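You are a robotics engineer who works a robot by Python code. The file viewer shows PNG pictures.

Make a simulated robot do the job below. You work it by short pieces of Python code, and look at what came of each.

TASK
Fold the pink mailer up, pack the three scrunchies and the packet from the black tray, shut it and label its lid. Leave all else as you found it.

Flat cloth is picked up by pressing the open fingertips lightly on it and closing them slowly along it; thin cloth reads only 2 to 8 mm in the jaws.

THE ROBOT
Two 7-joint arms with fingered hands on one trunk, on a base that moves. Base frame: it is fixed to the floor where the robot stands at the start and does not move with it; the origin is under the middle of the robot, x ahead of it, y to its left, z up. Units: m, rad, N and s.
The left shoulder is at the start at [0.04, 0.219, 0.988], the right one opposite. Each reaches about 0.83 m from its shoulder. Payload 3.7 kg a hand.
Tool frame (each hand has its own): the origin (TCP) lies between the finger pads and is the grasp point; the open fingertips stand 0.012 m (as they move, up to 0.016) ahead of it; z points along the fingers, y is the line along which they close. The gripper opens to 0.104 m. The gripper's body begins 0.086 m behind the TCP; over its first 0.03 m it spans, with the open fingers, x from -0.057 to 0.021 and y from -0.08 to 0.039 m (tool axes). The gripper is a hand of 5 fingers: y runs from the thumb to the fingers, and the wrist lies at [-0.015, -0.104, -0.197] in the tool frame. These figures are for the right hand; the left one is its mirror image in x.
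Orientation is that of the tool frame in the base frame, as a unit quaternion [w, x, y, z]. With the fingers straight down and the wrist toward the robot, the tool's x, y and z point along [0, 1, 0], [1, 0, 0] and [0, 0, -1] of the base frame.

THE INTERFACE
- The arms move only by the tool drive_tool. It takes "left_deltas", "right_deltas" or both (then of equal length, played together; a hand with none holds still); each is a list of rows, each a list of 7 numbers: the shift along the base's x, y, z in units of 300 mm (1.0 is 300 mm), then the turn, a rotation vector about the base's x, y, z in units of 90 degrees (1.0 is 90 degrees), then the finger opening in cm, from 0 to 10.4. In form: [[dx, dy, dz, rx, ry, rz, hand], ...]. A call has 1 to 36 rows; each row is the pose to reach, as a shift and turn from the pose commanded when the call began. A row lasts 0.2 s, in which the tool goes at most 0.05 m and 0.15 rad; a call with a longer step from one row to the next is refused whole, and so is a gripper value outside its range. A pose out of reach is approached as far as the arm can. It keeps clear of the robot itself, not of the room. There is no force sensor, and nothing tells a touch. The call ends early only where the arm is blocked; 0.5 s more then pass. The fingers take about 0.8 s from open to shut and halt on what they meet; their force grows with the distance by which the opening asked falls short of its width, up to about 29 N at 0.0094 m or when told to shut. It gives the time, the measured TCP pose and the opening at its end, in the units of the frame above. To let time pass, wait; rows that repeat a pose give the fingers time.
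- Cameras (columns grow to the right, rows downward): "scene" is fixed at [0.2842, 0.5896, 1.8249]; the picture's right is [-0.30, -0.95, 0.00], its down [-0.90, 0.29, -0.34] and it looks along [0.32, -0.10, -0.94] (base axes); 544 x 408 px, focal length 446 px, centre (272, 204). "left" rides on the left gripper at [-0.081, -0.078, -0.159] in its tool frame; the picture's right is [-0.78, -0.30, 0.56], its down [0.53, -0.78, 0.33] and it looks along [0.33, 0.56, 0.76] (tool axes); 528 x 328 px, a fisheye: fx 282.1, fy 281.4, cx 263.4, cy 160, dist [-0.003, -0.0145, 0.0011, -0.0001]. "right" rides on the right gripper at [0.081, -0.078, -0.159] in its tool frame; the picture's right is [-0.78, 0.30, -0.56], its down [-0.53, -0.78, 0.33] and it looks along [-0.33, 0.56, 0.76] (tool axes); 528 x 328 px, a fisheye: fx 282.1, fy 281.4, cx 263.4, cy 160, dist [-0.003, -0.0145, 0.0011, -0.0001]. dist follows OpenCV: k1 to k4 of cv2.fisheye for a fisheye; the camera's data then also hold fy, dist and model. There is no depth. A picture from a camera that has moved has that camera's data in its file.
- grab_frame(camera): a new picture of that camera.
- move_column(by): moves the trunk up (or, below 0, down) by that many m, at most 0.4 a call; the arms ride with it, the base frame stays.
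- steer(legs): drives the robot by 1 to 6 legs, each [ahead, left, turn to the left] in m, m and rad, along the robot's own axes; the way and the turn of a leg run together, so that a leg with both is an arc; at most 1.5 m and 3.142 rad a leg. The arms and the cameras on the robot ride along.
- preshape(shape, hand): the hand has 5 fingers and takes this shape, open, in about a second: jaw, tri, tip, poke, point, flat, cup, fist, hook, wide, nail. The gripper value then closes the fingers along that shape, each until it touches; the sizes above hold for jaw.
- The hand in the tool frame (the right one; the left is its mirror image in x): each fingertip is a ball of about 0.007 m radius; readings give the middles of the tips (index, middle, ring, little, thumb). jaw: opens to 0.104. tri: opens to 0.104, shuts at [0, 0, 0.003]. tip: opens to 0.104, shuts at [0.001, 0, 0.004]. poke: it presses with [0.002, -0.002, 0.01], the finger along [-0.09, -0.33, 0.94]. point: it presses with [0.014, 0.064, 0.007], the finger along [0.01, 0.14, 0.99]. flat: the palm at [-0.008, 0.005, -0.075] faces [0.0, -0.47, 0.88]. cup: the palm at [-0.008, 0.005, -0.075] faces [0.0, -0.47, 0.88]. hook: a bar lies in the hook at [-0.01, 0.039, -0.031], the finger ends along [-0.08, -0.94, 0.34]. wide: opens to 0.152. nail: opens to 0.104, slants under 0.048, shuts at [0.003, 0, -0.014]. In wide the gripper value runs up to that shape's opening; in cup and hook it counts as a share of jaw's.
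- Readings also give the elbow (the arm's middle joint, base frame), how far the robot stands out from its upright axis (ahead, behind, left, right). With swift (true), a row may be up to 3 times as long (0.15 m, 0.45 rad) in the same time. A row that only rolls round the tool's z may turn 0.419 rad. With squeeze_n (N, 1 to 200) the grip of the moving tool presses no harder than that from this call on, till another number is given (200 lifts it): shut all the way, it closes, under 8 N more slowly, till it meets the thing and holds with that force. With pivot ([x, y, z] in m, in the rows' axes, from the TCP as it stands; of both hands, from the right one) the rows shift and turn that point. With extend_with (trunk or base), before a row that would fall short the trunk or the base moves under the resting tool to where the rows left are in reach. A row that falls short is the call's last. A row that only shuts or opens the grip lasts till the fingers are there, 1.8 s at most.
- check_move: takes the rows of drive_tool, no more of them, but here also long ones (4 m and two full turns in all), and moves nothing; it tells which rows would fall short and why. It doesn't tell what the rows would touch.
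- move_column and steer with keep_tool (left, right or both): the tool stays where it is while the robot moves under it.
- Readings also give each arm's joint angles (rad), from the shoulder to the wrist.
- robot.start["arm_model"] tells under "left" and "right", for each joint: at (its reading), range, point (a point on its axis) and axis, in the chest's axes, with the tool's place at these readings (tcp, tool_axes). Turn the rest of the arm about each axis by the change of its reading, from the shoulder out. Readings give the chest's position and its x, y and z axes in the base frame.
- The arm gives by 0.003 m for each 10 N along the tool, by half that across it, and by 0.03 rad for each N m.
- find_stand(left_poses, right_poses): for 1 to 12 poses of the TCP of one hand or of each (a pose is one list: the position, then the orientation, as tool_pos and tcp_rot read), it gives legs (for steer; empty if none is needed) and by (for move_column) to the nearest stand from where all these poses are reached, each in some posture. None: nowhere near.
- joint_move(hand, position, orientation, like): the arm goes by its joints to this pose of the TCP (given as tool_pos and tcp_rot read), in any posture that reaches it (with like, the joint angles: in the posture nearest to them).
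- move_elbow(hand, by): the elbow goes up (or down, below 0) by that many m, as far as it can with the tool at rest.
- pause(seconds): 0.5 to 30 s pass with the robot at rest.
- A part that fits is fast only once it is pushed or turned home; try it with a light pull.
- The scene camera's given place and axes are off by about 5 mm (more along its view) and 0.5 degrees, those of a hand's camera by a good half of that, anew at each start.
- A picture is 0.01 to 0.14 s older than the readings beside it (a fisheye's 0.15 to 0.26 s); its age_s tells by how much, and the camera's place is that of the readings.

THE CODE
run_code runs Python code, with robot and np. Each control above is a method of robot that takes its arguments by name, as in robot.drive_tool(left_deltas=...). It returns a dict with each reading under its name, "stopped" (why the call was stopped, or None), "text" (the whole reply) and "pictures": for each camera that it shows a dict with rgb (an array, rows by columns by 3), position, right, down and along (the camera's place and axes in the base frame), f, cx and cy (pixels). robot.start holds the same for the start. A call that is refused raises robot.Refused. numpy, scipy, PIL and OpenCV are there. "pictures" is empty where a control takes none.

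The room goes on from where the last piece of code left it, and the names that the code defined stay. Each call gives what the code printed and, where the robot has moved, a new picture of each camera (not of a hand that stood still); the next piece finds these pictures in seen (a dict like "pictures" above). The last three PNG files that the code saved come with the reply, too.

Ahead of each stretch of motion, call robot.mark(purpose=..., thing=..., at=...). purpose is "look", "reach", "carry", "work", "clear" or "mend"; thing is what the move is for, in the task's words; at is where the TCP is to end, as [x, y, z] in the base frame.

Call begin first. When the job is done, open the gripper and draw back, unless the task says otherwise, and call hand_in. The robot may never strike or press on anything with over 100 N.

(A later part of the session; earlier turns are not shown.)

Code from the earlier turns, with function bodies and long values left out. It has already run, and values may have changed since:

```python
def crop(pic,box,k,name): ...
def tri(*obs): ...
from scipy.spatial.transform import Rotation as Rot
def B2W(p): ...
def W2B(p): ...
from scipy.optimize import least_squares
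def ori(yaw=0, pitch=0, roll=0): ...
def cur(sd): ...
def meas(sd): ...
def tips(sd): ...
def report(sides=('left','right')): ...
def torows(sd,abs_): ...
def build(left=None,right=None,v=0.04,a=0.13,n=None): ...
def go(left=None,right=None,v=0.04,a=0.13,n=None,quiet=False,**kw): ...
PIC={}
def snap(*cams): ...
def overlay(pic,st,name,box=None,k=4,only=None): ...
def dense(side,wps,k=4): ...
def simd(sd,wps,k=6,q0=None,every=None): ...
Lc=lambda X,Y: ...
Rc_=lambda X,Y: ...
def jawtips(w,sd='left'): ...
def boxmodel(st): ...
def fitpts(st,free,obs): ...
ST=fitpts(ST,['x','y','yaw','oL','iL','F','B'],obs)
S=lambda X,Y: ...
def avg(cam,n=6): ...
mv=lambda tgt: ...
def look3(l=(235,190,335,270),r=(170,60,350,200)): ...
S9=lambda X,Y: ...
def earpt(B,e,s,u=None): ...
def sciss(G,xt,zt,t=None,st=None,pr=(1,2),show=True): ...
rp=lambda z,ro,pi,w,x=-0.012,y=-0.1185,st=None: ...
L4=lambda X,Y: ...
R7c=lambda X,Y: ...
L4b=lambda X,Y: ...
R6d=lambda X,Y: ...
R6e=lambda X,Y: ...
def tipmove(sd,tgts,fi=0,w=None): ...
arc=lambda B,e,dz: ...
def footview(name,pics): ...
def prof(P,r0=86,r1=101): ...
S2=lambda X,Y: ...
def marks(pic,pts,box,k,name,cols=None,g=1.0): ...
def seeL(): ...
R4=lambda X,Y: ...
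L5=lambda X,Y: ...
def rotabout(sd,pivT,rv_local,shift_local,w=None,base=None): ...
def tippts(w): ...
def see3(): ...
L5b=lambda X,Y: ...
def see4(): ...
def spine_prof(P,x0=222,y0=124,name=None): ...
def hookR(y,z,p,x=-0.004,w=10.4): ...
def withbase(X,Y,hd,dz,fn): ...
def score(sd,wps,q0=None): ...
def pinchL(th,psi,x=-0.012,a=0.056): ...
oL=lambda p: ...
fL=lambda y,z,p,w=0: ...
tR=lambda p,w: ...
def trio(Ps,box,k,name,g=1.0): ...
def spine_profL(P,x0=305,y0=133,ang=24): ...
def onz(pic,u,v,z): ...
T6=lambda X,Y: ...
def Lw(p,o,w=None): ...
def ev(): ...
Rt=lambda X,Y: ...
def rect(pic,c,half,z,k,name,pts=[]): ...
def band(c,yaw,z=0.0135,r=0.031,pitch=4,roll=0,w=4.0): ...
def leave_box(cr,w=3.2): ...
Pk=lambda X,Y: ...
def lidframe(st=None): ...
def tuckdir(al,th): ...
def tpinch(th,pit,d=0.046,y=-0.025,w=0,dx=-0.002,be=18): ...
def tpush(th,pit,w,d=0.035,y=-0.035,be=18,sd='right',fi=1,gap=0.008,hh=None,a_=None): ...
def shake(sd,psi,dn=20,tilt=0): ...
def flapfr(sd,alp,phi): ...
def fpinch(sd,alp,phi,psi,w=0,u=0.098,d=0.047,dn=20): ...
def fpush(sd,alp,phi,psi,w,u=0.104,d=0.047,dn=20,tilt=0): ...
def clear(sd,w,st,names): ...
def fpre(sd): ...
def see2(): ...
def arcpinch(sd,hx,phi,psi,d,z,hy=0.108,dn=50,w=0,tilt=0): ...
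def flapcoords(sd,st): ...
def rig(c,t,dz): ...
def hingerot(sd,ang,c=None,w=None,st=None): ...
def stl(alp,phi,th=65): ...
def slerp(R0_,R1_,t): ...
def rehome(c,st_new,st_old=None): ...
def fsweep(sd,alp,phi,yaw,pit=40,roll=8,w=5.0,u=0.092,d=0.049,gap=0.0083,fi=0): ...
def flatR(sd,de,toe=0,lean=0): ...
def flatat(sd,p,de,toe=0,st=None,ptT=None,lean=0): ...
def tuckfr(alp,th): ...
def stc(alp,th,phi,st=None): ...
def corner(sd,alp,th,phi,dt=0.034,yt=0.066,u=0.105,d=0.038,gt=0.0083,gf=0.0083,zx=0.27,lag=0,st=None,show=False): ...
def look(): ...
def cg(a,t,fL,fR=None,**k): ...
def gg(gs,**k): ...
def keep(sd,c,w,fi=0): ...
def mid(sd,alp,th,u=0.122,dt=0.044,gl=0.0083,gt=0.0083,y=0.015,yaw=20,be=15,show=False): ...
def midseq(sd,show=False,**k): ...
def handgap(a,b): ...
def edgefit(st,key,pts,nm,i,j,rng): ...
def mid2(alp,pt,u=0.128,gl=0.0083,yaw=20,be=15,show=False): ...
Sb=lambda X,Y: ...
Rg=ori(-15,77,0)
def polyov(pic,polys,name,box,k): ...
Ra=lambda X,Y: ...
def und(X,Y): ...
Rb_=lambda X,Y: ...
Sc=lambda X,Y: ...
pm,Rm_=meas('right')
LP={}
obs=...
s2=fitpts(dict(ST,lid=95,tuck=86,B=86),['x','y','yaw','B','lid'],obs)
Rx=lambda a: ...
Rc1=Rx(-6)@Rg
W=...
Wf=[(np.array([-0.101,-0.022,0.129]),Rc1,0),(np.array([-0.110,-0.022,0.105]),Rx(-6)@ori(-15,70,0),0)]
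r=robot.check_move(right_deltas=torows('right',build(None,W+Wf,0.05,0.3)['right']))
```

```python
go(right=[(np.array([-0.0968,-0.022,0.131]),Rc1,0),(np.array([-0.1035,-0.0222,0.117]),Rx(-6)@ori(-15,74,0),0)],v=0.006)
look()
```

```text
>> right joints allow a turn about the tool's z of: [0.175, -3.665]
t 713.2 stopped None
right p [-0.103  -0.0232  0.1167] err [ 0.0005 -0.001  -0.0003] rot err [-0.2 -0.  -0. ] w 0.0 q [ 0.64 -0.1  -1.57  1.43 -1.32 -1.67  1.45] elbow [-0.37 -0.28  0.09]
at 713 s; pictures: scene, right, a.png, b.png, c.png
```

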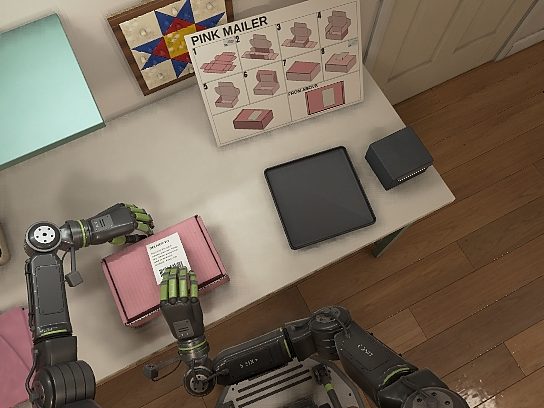

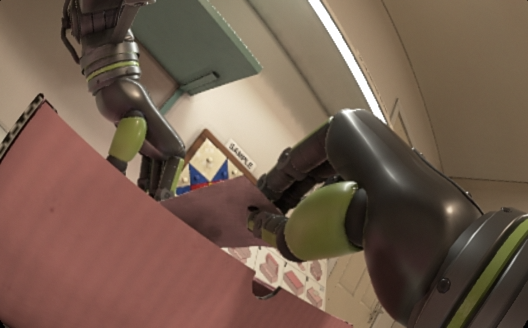

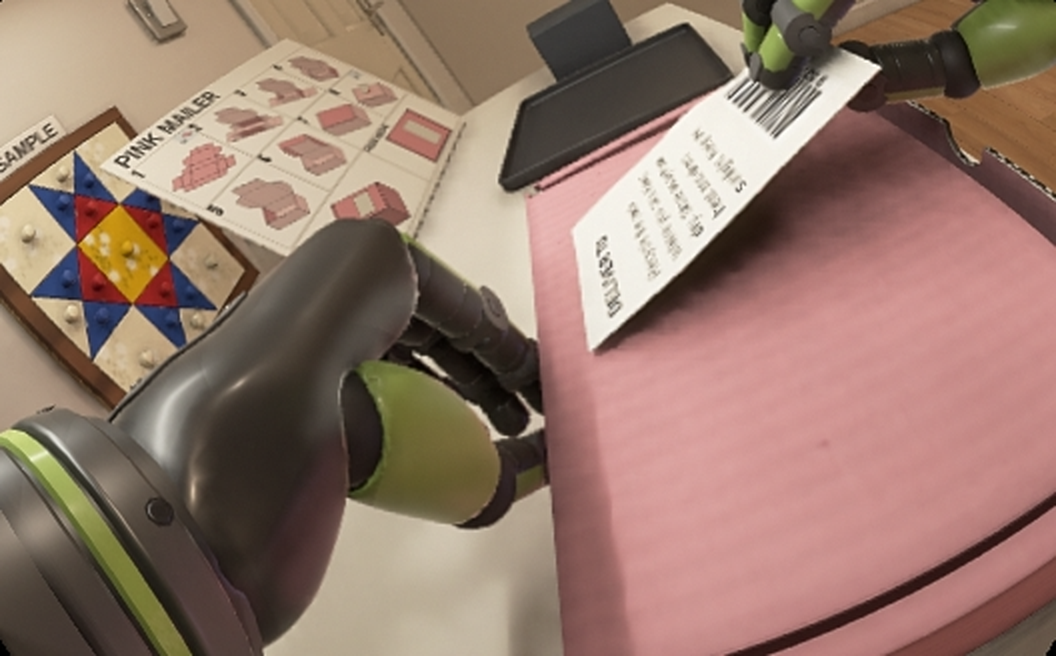

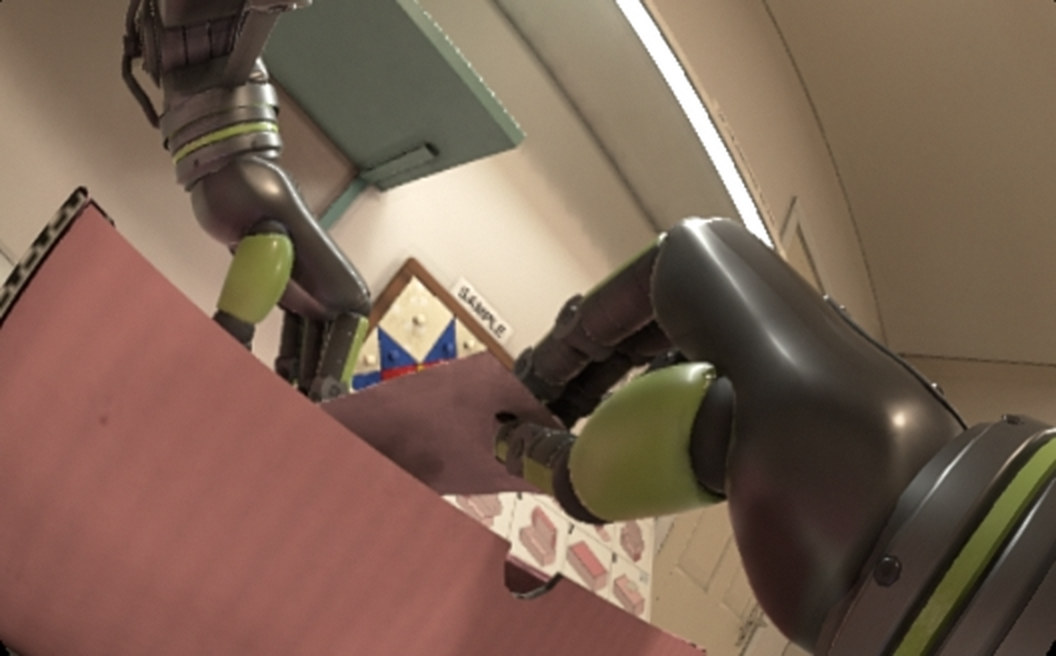

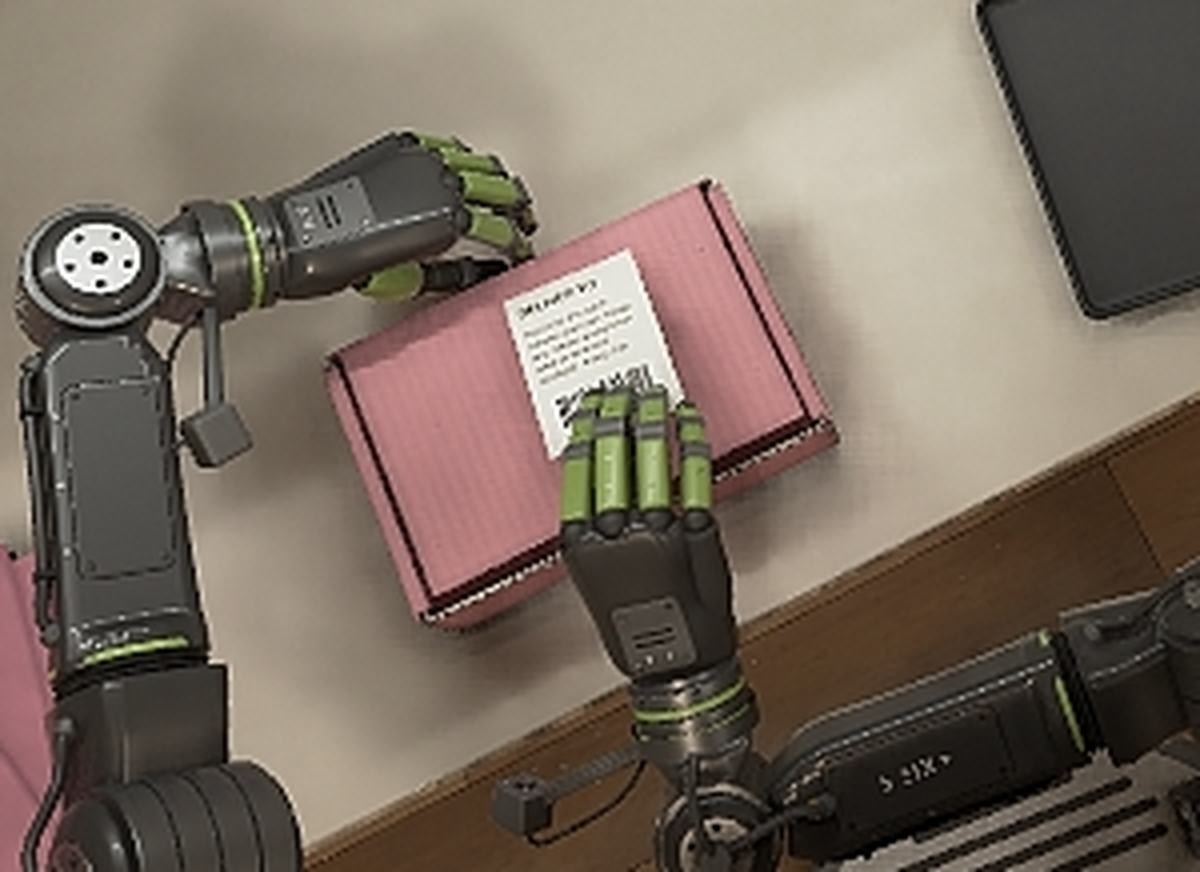

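```python
for nm,ob in (('FL',[S(502,302),Lc(591,351)]),('FR',[S(628,249),Lc(572,232)]),('NL',[S(551,461),Lc(882,67),Rc_(490,349)])):
    p,e=tri(*ob);print(nm,W2B(p).round(4),e)
c=cur('left')
for o,w in (((-80,2,-8),4.0),((-70,4,-8),3.5),((-60,10,-6),0.3)):
    R=ori(*o);T=jawtips(w,'left')@R.T;p=np.array([-0.020,-0.046,0.085])-T[0];print(o,'p',p.round(3),(T+p).round(3).tolist())
    W=[(c[0]+[0.006,0,0.045],slerp(c[1],R,0.4),w),(p+[0.004,0,0.018],R,w),(p,R,w)]
    simd('left',W);print(handgap(W[-1],(np.array([-0.1095,-0.022,0.106]),Rx(-6)@ori(-15,70,0),0)))
```

```text
FL [-0.0082  0.0127  0.0831] [0.0018, 0.0018]
FR [-0.0097 -0.0629  0.0794] [0.0013, 0.0013]
NL [-0.1144  0.0136  0.1234] [0.0017, 0.0006, 0.0019]
(-80, 2, -8) p [-0.019 -0.018  0.087] [[-0.02, -0.046, 0.085], [-0.003, -0.043, 0.082], [0.013, -0.041, 0.084], [0.03, -0.038, 0.096], [-0.024, 0.009, 0.083]]
left [0.03  0.002 0.101] [ 1.16  0.46 -0.81  0.84  1.78 -1.45 -1.12] e 0.0 elb [-0.23  0.22  0.24] wr [0.06 0.15 0.26]
left [-0.015 -0.018  0.105] [ 1.14  0.54 -0.92  1.23  1.63 -1.39 -0.72] e 0.0 elb [-0.24  0.25  0.24] wr [0.01 0.1  0.29]
left [-0.019 -0.018  0.087] [ 1.1   0.54 -0.92  1.24  1.62 -1.36 -0.74] e 0.0 elb [-0.24  0.25  0.23] wr [0.   0.1  0.28]
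(0.069, (30, 0))
(-70, 4, -8) p [-0.023 -0.021  0.086] [[-0.02, -0.046, 0.085], [-0.004, -0.04, 0.082], [0.012, -0.035, 0.084], [0.027, -0.029, 0.096], [-0.032, 0.003, 0.082]]
left [0.03  0.002 0.101] [ 1.12  0.49 -0.8   0.93  1.78 -1.38 -1.03] e 0.0 elb [-0.24  0.24  0.23] wr [0.04 0.16 0.26]
left [-0.019 -0.021  0.104] [ 1.07  0.61 -0.9   1.39  1.56 -1.26 -0.51] e 0.0 elb [-0.25  0.27  0.23] wr [-0.02  0.1   0.29]
left [-0.023 -0.021  0.086] [ 1.04  0.62 -0.91  1.4   1.55 -1.23 -0.52] e 0.0 elb [-0.26  0.27  0.22] wr [-0.02  0.1   0.27]
(0.057, (30, 0))
(-60, 10, -6) p [-0.019 -0.035  0.086] [[-0.02, -0.046, 0.085], [-0.005, -0.038, 0.083], [0.009, -0.029, 0.085], [0.023, -0.021, 0.096], [-0.024, -0.028, 0.082]]
left [0.03  0.002 0.101] [ 1.06  0.54 -0.77  1.04  1.78 -1.29 -0.97] e 0.0 elb [-0.25  0.25  0.22] wr [0.03 0.16 0.26]
left [-0.015 -0.035  0.104] [ 0.98  0.66 -0.88  1.56  1.41 -1.07 -0.27] e 0.0 elb [-0.27  0.29  0.21] wr [-0.05  0.1   0.28]
left [-0.019 -0.035  0.086] [ 0.95  0.67 -0.88  1.56  1.4  -1.04 -0.28] e 0.0 elb [-0.28  0.29  0.2 ] wr [-0.06  0.1   0.26]
(0.047, (31, 0))
at 713 s; pictures: none, as the robot has not moved
```

```python
snap('scene','left','right');report()
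def level(sd,yaw,w,idx=(0,1,4)):
    def f(x):
        T=jawtips(w,sd)@ori(yaw,x[0],x[1]).T;return T[list(idx[1:]),2]-T[idx[0],2]
    r=least_squares(f,[0,0]);return ori(yaw,*r.x),r.x
Rp,x_=level('left',-82,3.4);T=jawtips(3.4,'left')@Rp.T;pp=np.array([-0.0185,-0.046,0.0855])-T[1];print(x_,pp.round(4),(T+pp).round(3).tolist())
c=cur('left')
Lp=[(c[0]+[0.006,-0.002,0.046],slerp(c[1],Rp,0.35),2.0),(pp+[0.012,0,0.020],Rp,3.4),(pp,Rp,3.4)]
rl=(np.array([-0.1095,-0.021,0.106]),Rx(-7)@ori(-15,70,0),0)
for w,w_ in zip(dense('left',[(c[0],c[1],None)]+[(w[0],w[1],None) for w in Lp],3),np.interp(np.arange(1,10)/3,range(4),[0.3,2,3.4,3.4])): print(w[0].round(3),clear('left',(w[0],w[1],w_),ST,['lid','B']),handgap((w[0],w[1],w_),rl))
simd('left',Lp);print(clear('right',rl,ST,['lid','F']))
r=robot.check_move(left_deltas=torows('left',build(Lp,None,0.05,0.3)['left']));print(r['text'][:120])
```

```text
t 713.2 stopped None
left p [0.0238 0.0039 0.0554] err [ 0.0003  0.0014 -0.0006] rot err [ 0.1 -0.2  0.1] w 0.004 q [ 1.07  0.42 -0.75  0.71  1.87 -1.44 -1.35] elbow [-0.24  0.22  0.21]
right p [-0.103  -0.0232  0.1167] err [ 0.0005 -0.001  -0.0003] rot err [-0.2 -0.  -0. ] w 0.0 q [ 0.64 -0.1  -1.57  1.43 -1.32 -1.67  1.45] elbow [-0.37 -0.28  0.09]
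[1.3753 1.6845] [-0.0328 -0.0237  0.0886] [[-0.035, -0.048, 0.085], [-0.018, -0.046, 0.086], [-0.002, -0.045, 0.09], [0.012, -0.043, 0.105], [-0.036, 0.001, 0.085]]
[0.026 0.002 0.071] {'lid': (0.007, 0), 'B': (0.007, 0)} (0.111, (2, 0))
[0.028 0.001 0.087] {'lid': (0.013, 0), 'B': (0.013, 0)} (0.112, (1, 0))
[0.03  0.    0.102] {'lid': (0.021, 28), 'B': (0.021, 28)} (0.114, (0, 0))
[ 0.013 -0.008  0.104] {'lid': (0.015, 28), 'B': (0.015, 28)} (0.098, (0, 0))
[-0.004 -0.016  0.106] {'lid': (0.018, 28), 'B': (0.021, 7)} (0.082, (29, 0))
[-0.021 -0.024  0.109] {'lid': (0.022, 0), 'B': (0.025, 7)} (0.063, (29, 0))
[-0.025 -0.024  0.102] {'lid': (0.016, 0), 'B': (0.02, 14)} (0.059, (29, 0))
[-0.029 -0.024  0.095] {'lid': (0.009, 0), 'B': (0.014, 14)} (0.054, (30, 0))
[-0.033 -0.024  0.089] {'lid': (0.002, 0), 'B': (0.009, 14)} (0.049, (31, 1))
left [0.03  0.    0.102] [ 1.13  0.48 -0.8   0.91  1.77 -1.41 -1.13] e 0.0 elb [-0.23  0.23  0.23] wr [0.05 0.15 0.26]
left [-0.021 -0.024  0.109] [ 1.1   0.59 -0.92  1.42  1.52 -1.31 -0.7 ] e 0.0 elb [-0.25  0.26  0.23] wr [-0.03  0.09  0.3 ]
left [-0.033 -0.024  0.089] [ 1.05  0.62 -0.93  1.48  1.5  -1.27 -0.69] e 0.0 elb [-0.26  0.27  0.22] wr [-0.04  0.09  0.28]
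{'lid': (0.006, 30), 'F': (0.006, 30)}
every row is in reach
left fingertips at the last pose, as now bent (base frame): [[0.59, 0.743, 0.844], [0.607, 0.747,
at 713 s; pictures: scene
```

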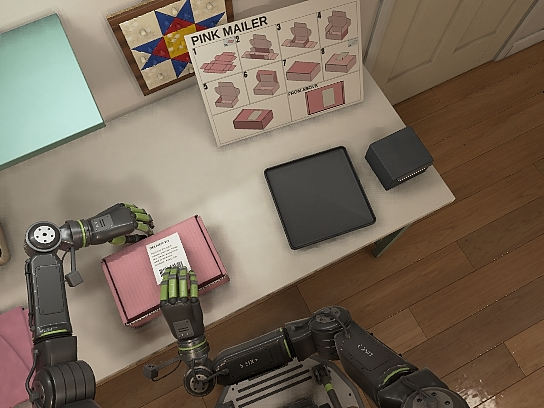

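```python
robot.mark(purpose='work',thing='label (press it onto the lid)',at=list(map(float,B2W(pp))))
go(left=Lp[:2]+[(pp+[0,0,0.009],Rp,3.4)],right=[rl,None,None],v=[0.02,0.025,0.01],a=0.12)
look();print(tips('left').round(4))
```

```text
>> left joints allow a turn about the tool's z of: [2.269, -3.491]
>> right joints allow a turn about the tool's z of: [0.175, -3.665]
t 715.1 stopped None
left p [-0.0336 -0.022   0.0959] err [-0.0008  0.0017 -0.0017] rot err [ 0.1 -0.1 -0.1] w 0.0343 q [ 1.07  0.62 -0.94  1.48  1.51 -1.28 -0.68] elbow [-0.26  0.27  0.23]
right p [-0.1085 -0.0227  0.1072] err [ 0.001  -0.0017  0.0012] rot err [-0.  -0.1  0.3] w 0.0 q [ 0.61 -0.1  -1.56  1.46 -1.29 -1.66  1.42] elbow [-0.37 -0.28  0.09]
[[-0.0353 -0.0465  0.0924]
 [-0.0195 -0.0442  0.093 ]
 [-0.0022 -0.0434  0.0973]
 [ 0.0119 -0.0423  0.1105]
 [-0.0365  0.0023  0.0922]]
at 715 s; pictures: scene, right, left, a.png, b.png, c.png
```

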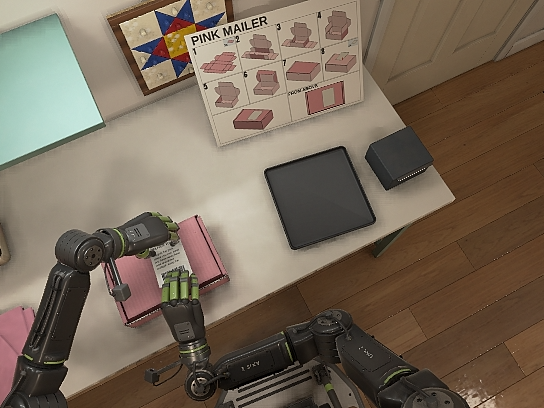

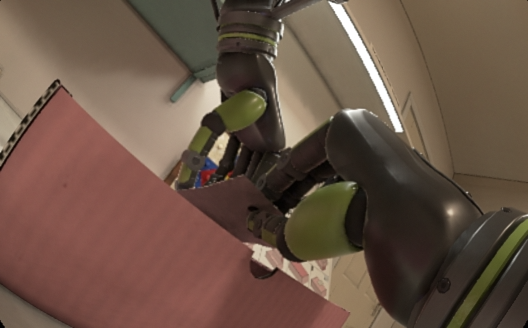

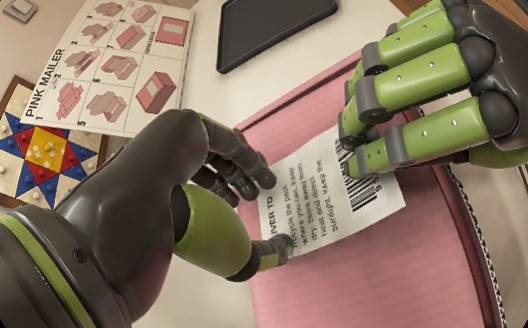

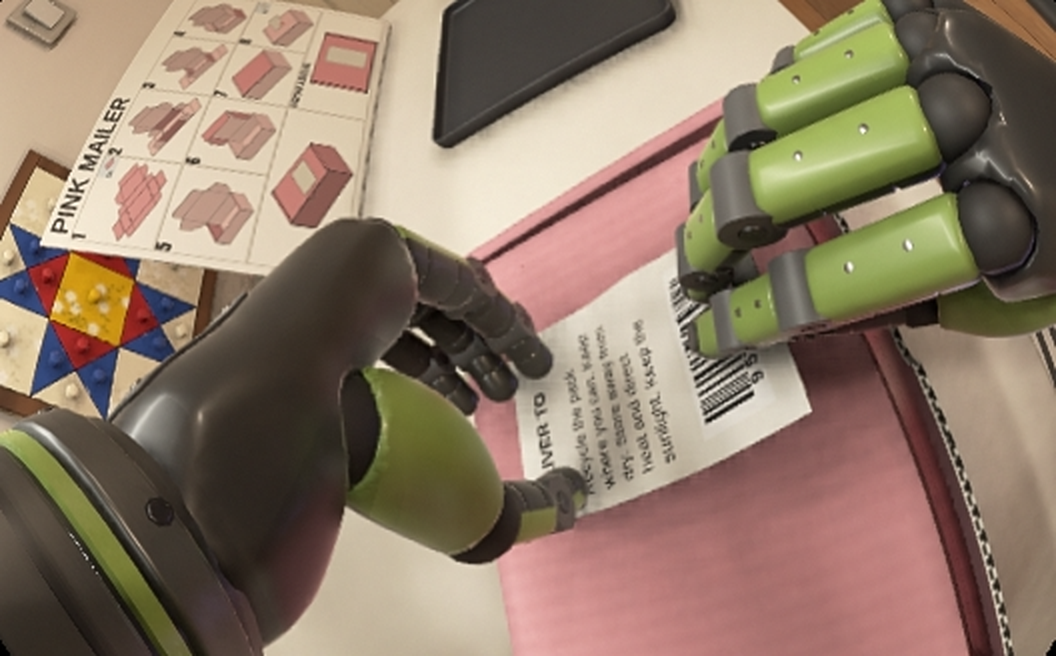

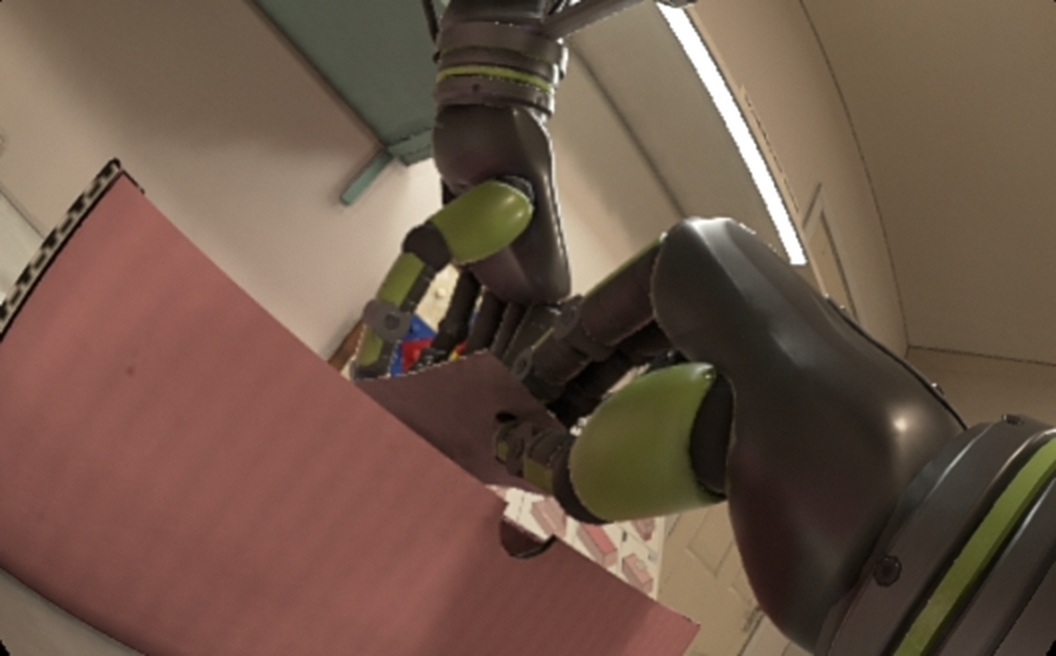

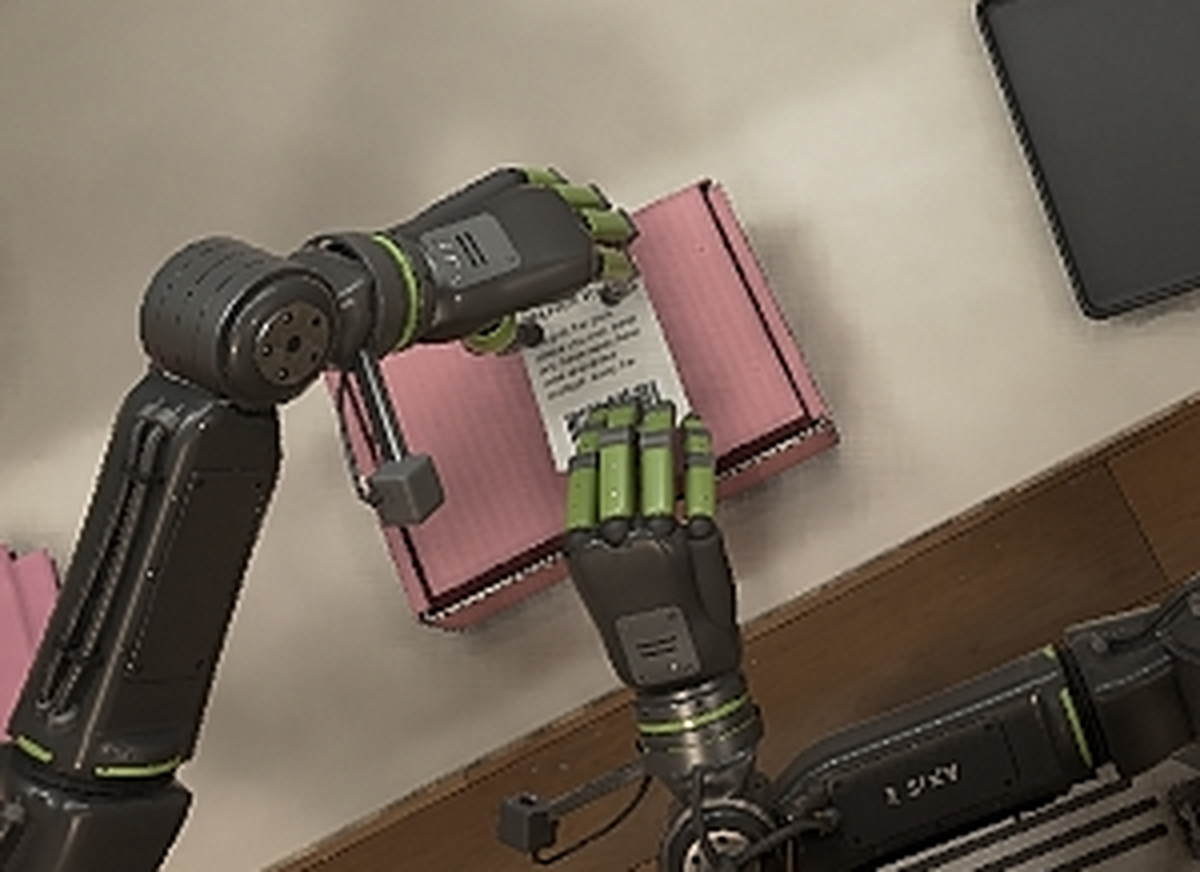

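```python
go(left=[(pp+[0,0,0.0002],Rp,3.4)],v=0.0045,quiet=True)
print(tips('left').round(4))
c=cur('right')
go(right=[(c[0]+[0,0,0.004],c[1],1.4),(c[0]+[-0.036,0.002,0.008],c[1],1.8)],n=[2,0],v=0.012)
look();print(tips('left').round(4))
```

```text
>> left joints allow a turn about the tool's z of: [2.269, -3.491]
[[-0.0341 -0.0474  0.0867]
 [-0.0183 -0.0451  0.0874]
 [-0.001  -0.0443  0.0917]
 [ 0.0131 -0.0431  0.105 ]
 [-0.0353  0.0014  0.0864]]
>> right joints allow a turn about the tool's z of: [0.175, -3.491]
t 717.4 stopped None
right p [-0.1474 -0.0199  0.1127] err [-0.0019 -0.0009 -0.0013] rot err [-0.  -0.1  0.3] w 0.0224 q [ 0.55 -0.1  -1.58  1.55 -1.36 -1.71  1.33] elbow [-0.39 -0.27  0.08]
[[-0.0347 -0.0466  0.0867]
 [-0.0189 -0.0443  0.0873]
 [-0.0015 -0.0436  0.0915]
 [ 0.0126 -0.0425  0.1047]
 [-0.0367  0.0037  0.0866]]
at 718 s; pictures: scene, right, left, a.png, b.png, c.png
```

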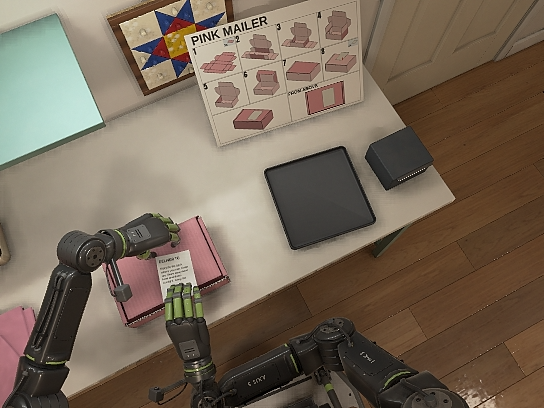

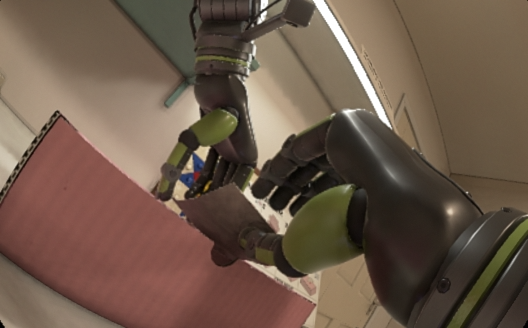

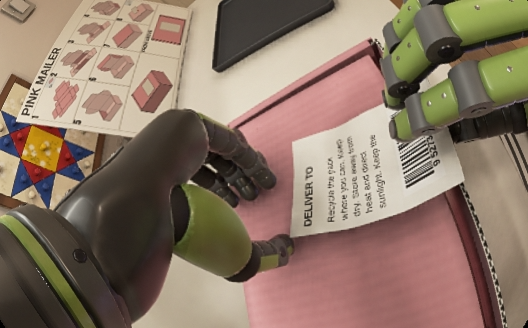

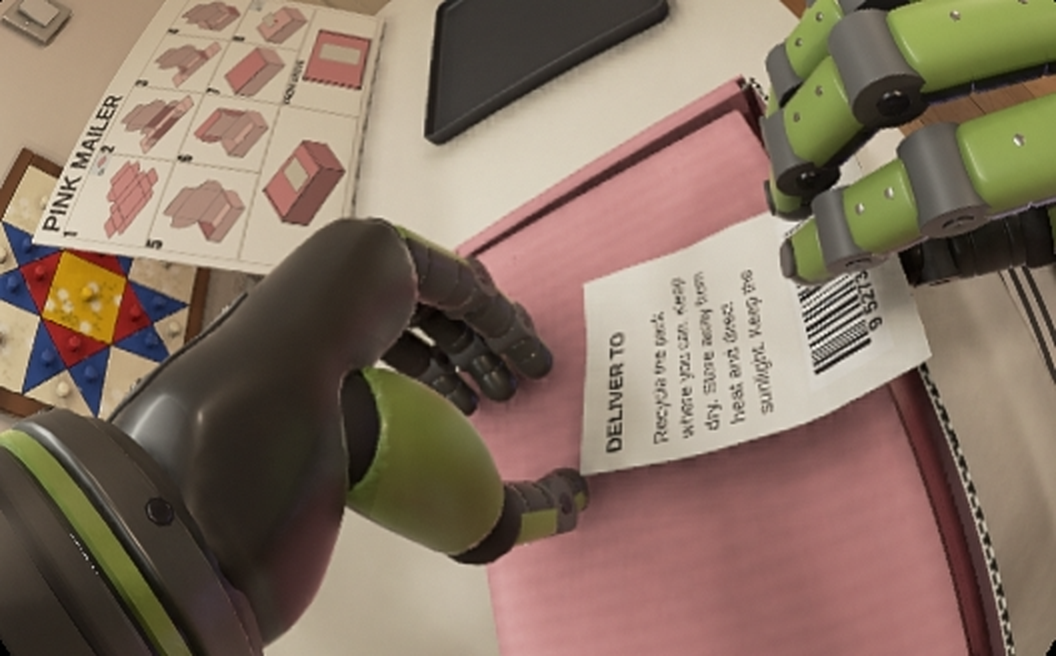

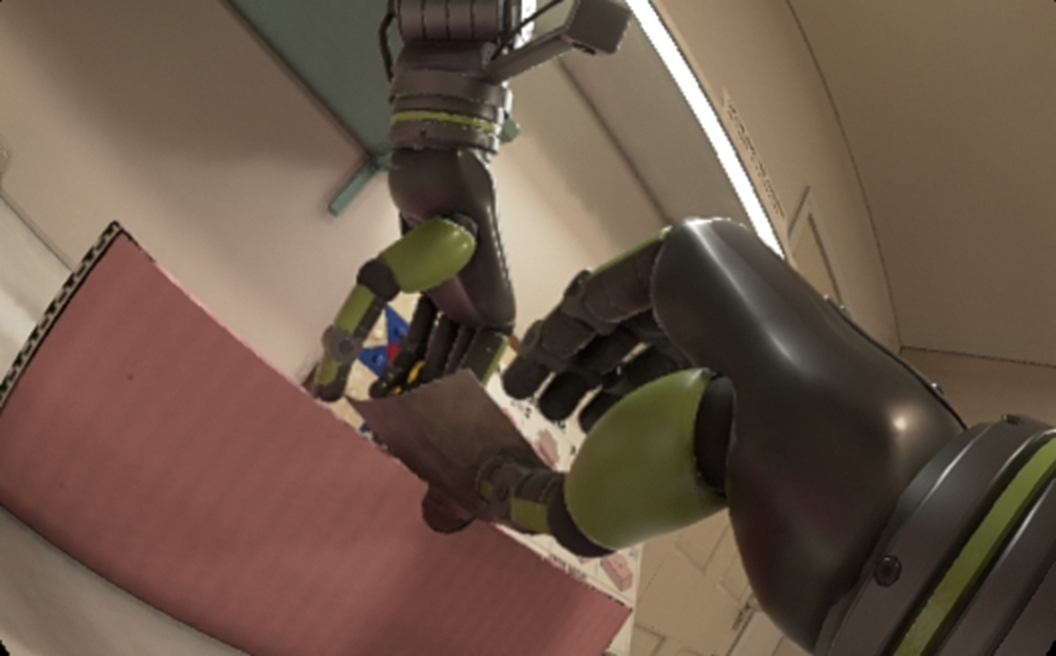

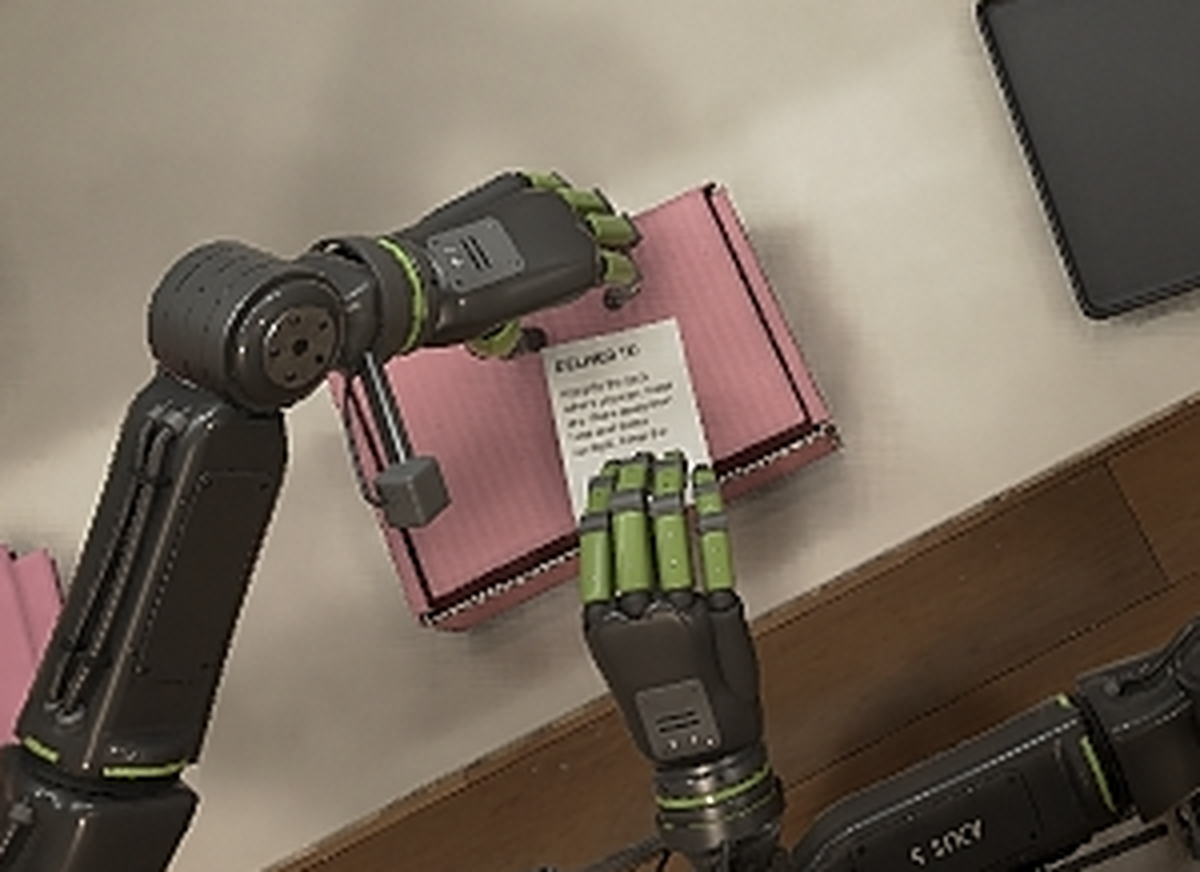

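```python
for nm,ob in (('FL',[S(541,351),Lc(583,474)]),('FR',[S(676,319),Lc(584,283)]),('NL',[S(577,521),Lc(932,353),Rc_(467,368)])):
    p,e=tri(*ob);print(nm,W2B(p).round(4),e)
print(tips('right').round(4))
crop(PIC['right'],(140,150,330,310),6,'b.png');crop(PIC['left'],(230,60,500,290),4,'a.png');crop(PIC['scene'],(95,205,235,335),9,'c.png')
```

```text
FL [-0.0463  0.0018  0.091 ] [0.0011, 0.0011]
FR [-0.0596 -0.0714  0.08  ] [0.0006, 0.0006]
NL [-0.1505  0.015   0.1152] [0.0038, 0.003, 0.0026]
[[-0.1375 -0.0147  0.125 ]
 [-0.141  -0.0311  0.1284]
 [-0.1489 -0.0466  0.1322]
 [-0.1633 -0.0573  0.1385]
 [-0.1521 -0.0216  0.091 ]]
at 718 s; pictures: b.png, a.png, c.png
```

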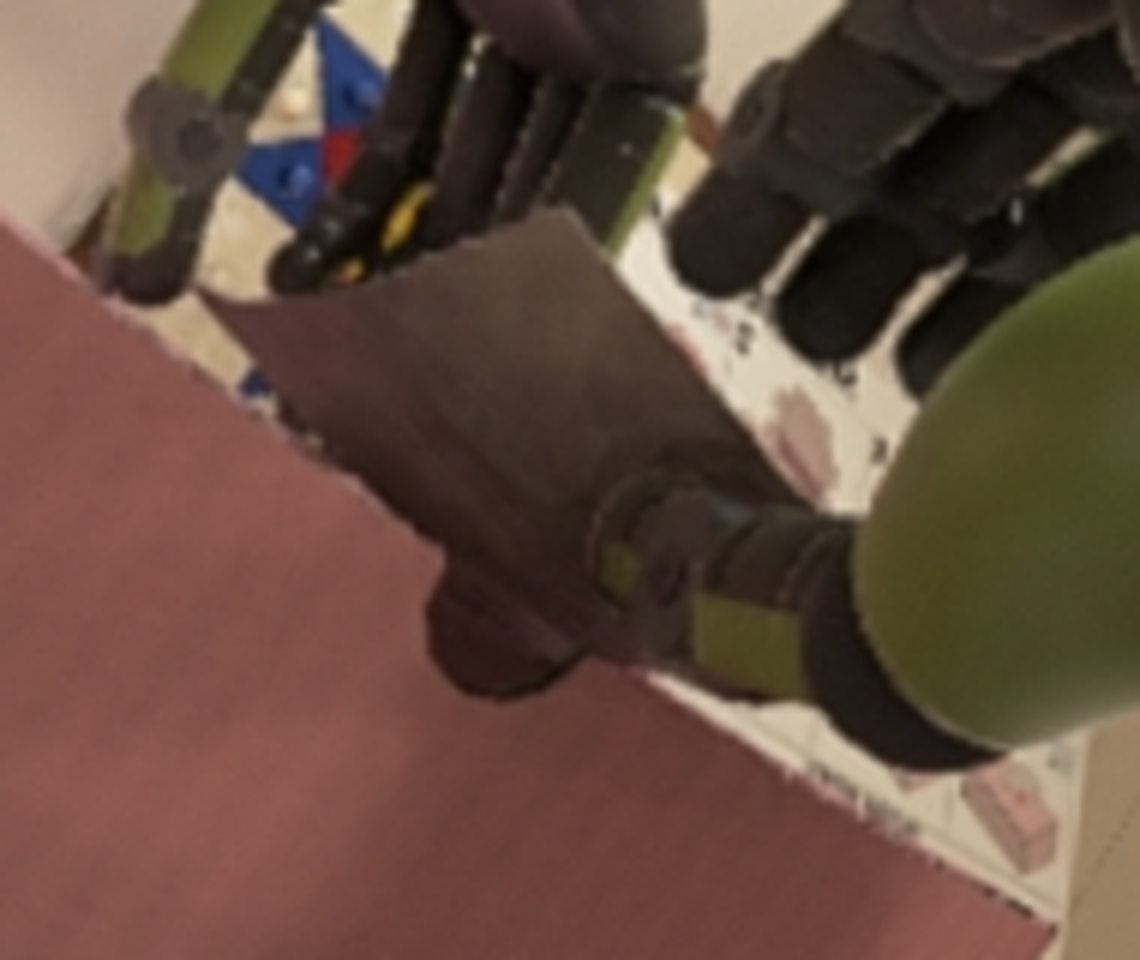

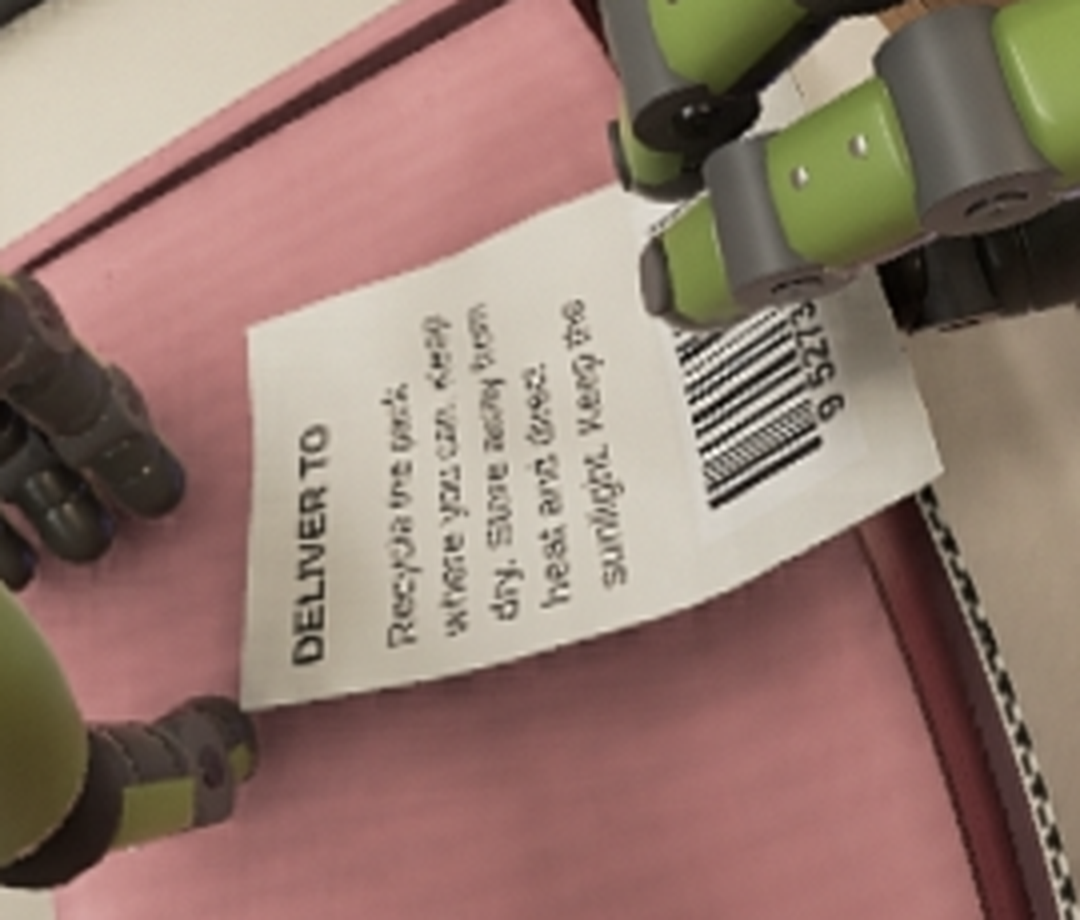

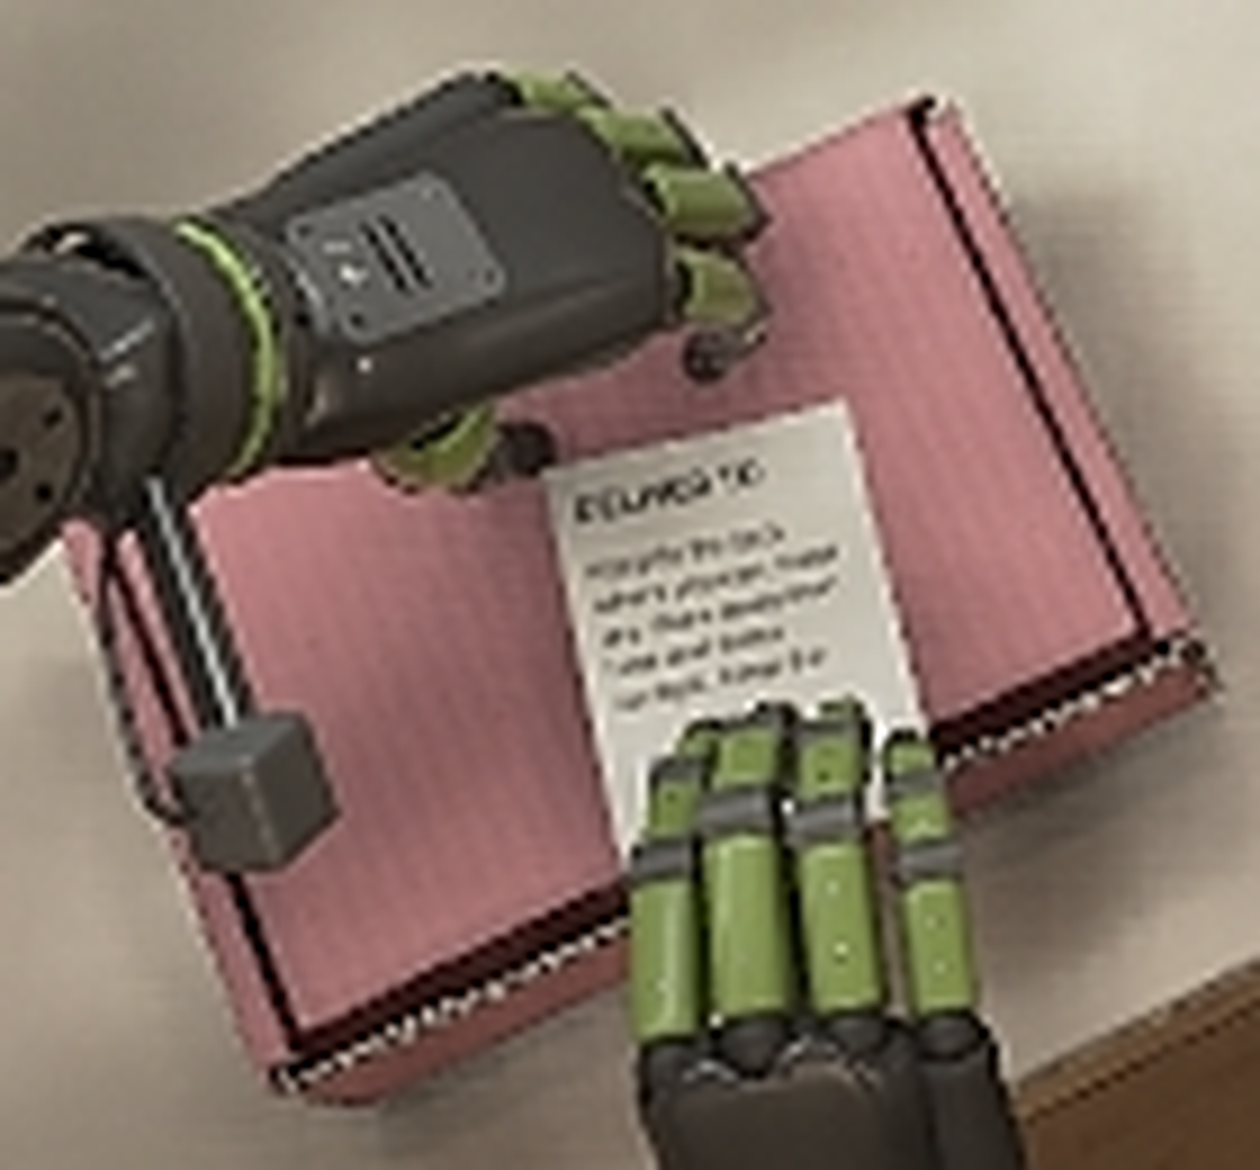

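```python
robot.mark(purpose='mend',thing='label',at=list(map(float,B2W([-0.101,-0.022,0.14]))))
c=cur('right')
go(right=[(c[0]+[0,0,-0.002],c[1],0)],n=[2],quiet=True)
go(left=[(pp+[0.012,0,0.022],Rp,3.4),None],right=[(np.array([-0.140,-0.021,0.128]),slerp(c[1],Rc1,0.5),0),(np.array([-0.128,-0.021,0.143]),Rc1,0)],v=0.01)
look();print(tips('right').round(4))
```

```text
>> right joints allow a turn about the tool's z of: [0.175, -3.491]
>> left joints allow a turn about the tool's z of: [1.396, -3.665]
>> right joints allow a turn about the tool's z of: [0.175, -3.491]
t 720.4 stopped None
left p [-0.0207 -0.0227  0.1097] err [ 0.0002  0.001  -0.0009] rot err [-0.   0.  -0.2] w 0.0336 q [ 1.11  0.59 -0.93  1.42  1.52 -1.31 -0.7 ] elbow [-0.25  0.26  0.23]
right p [-0.1283 -0.0214  0.141 ] err [-0.0003 -0.0004 -0.002 ] rot err [-0.3  0.3 -0.1] w 0.002 q [ 0.61 -0.09 -1.57  1.53 -1.41 -1.68  1.36] elbow [-0.37 -0.28  0.09]
[[-0.1225 -0.0164  0.1434]
 [-0.1284 -0.0321  0.1425]
 [-0.135  -0.0486  0.1443]
 [-0.1506 -0.059   0.15  ]
 [-0.1295 -0.0208  0.1327]]
at 720 s; pictures: scene, right, left, a.png, b.png, c.png
```

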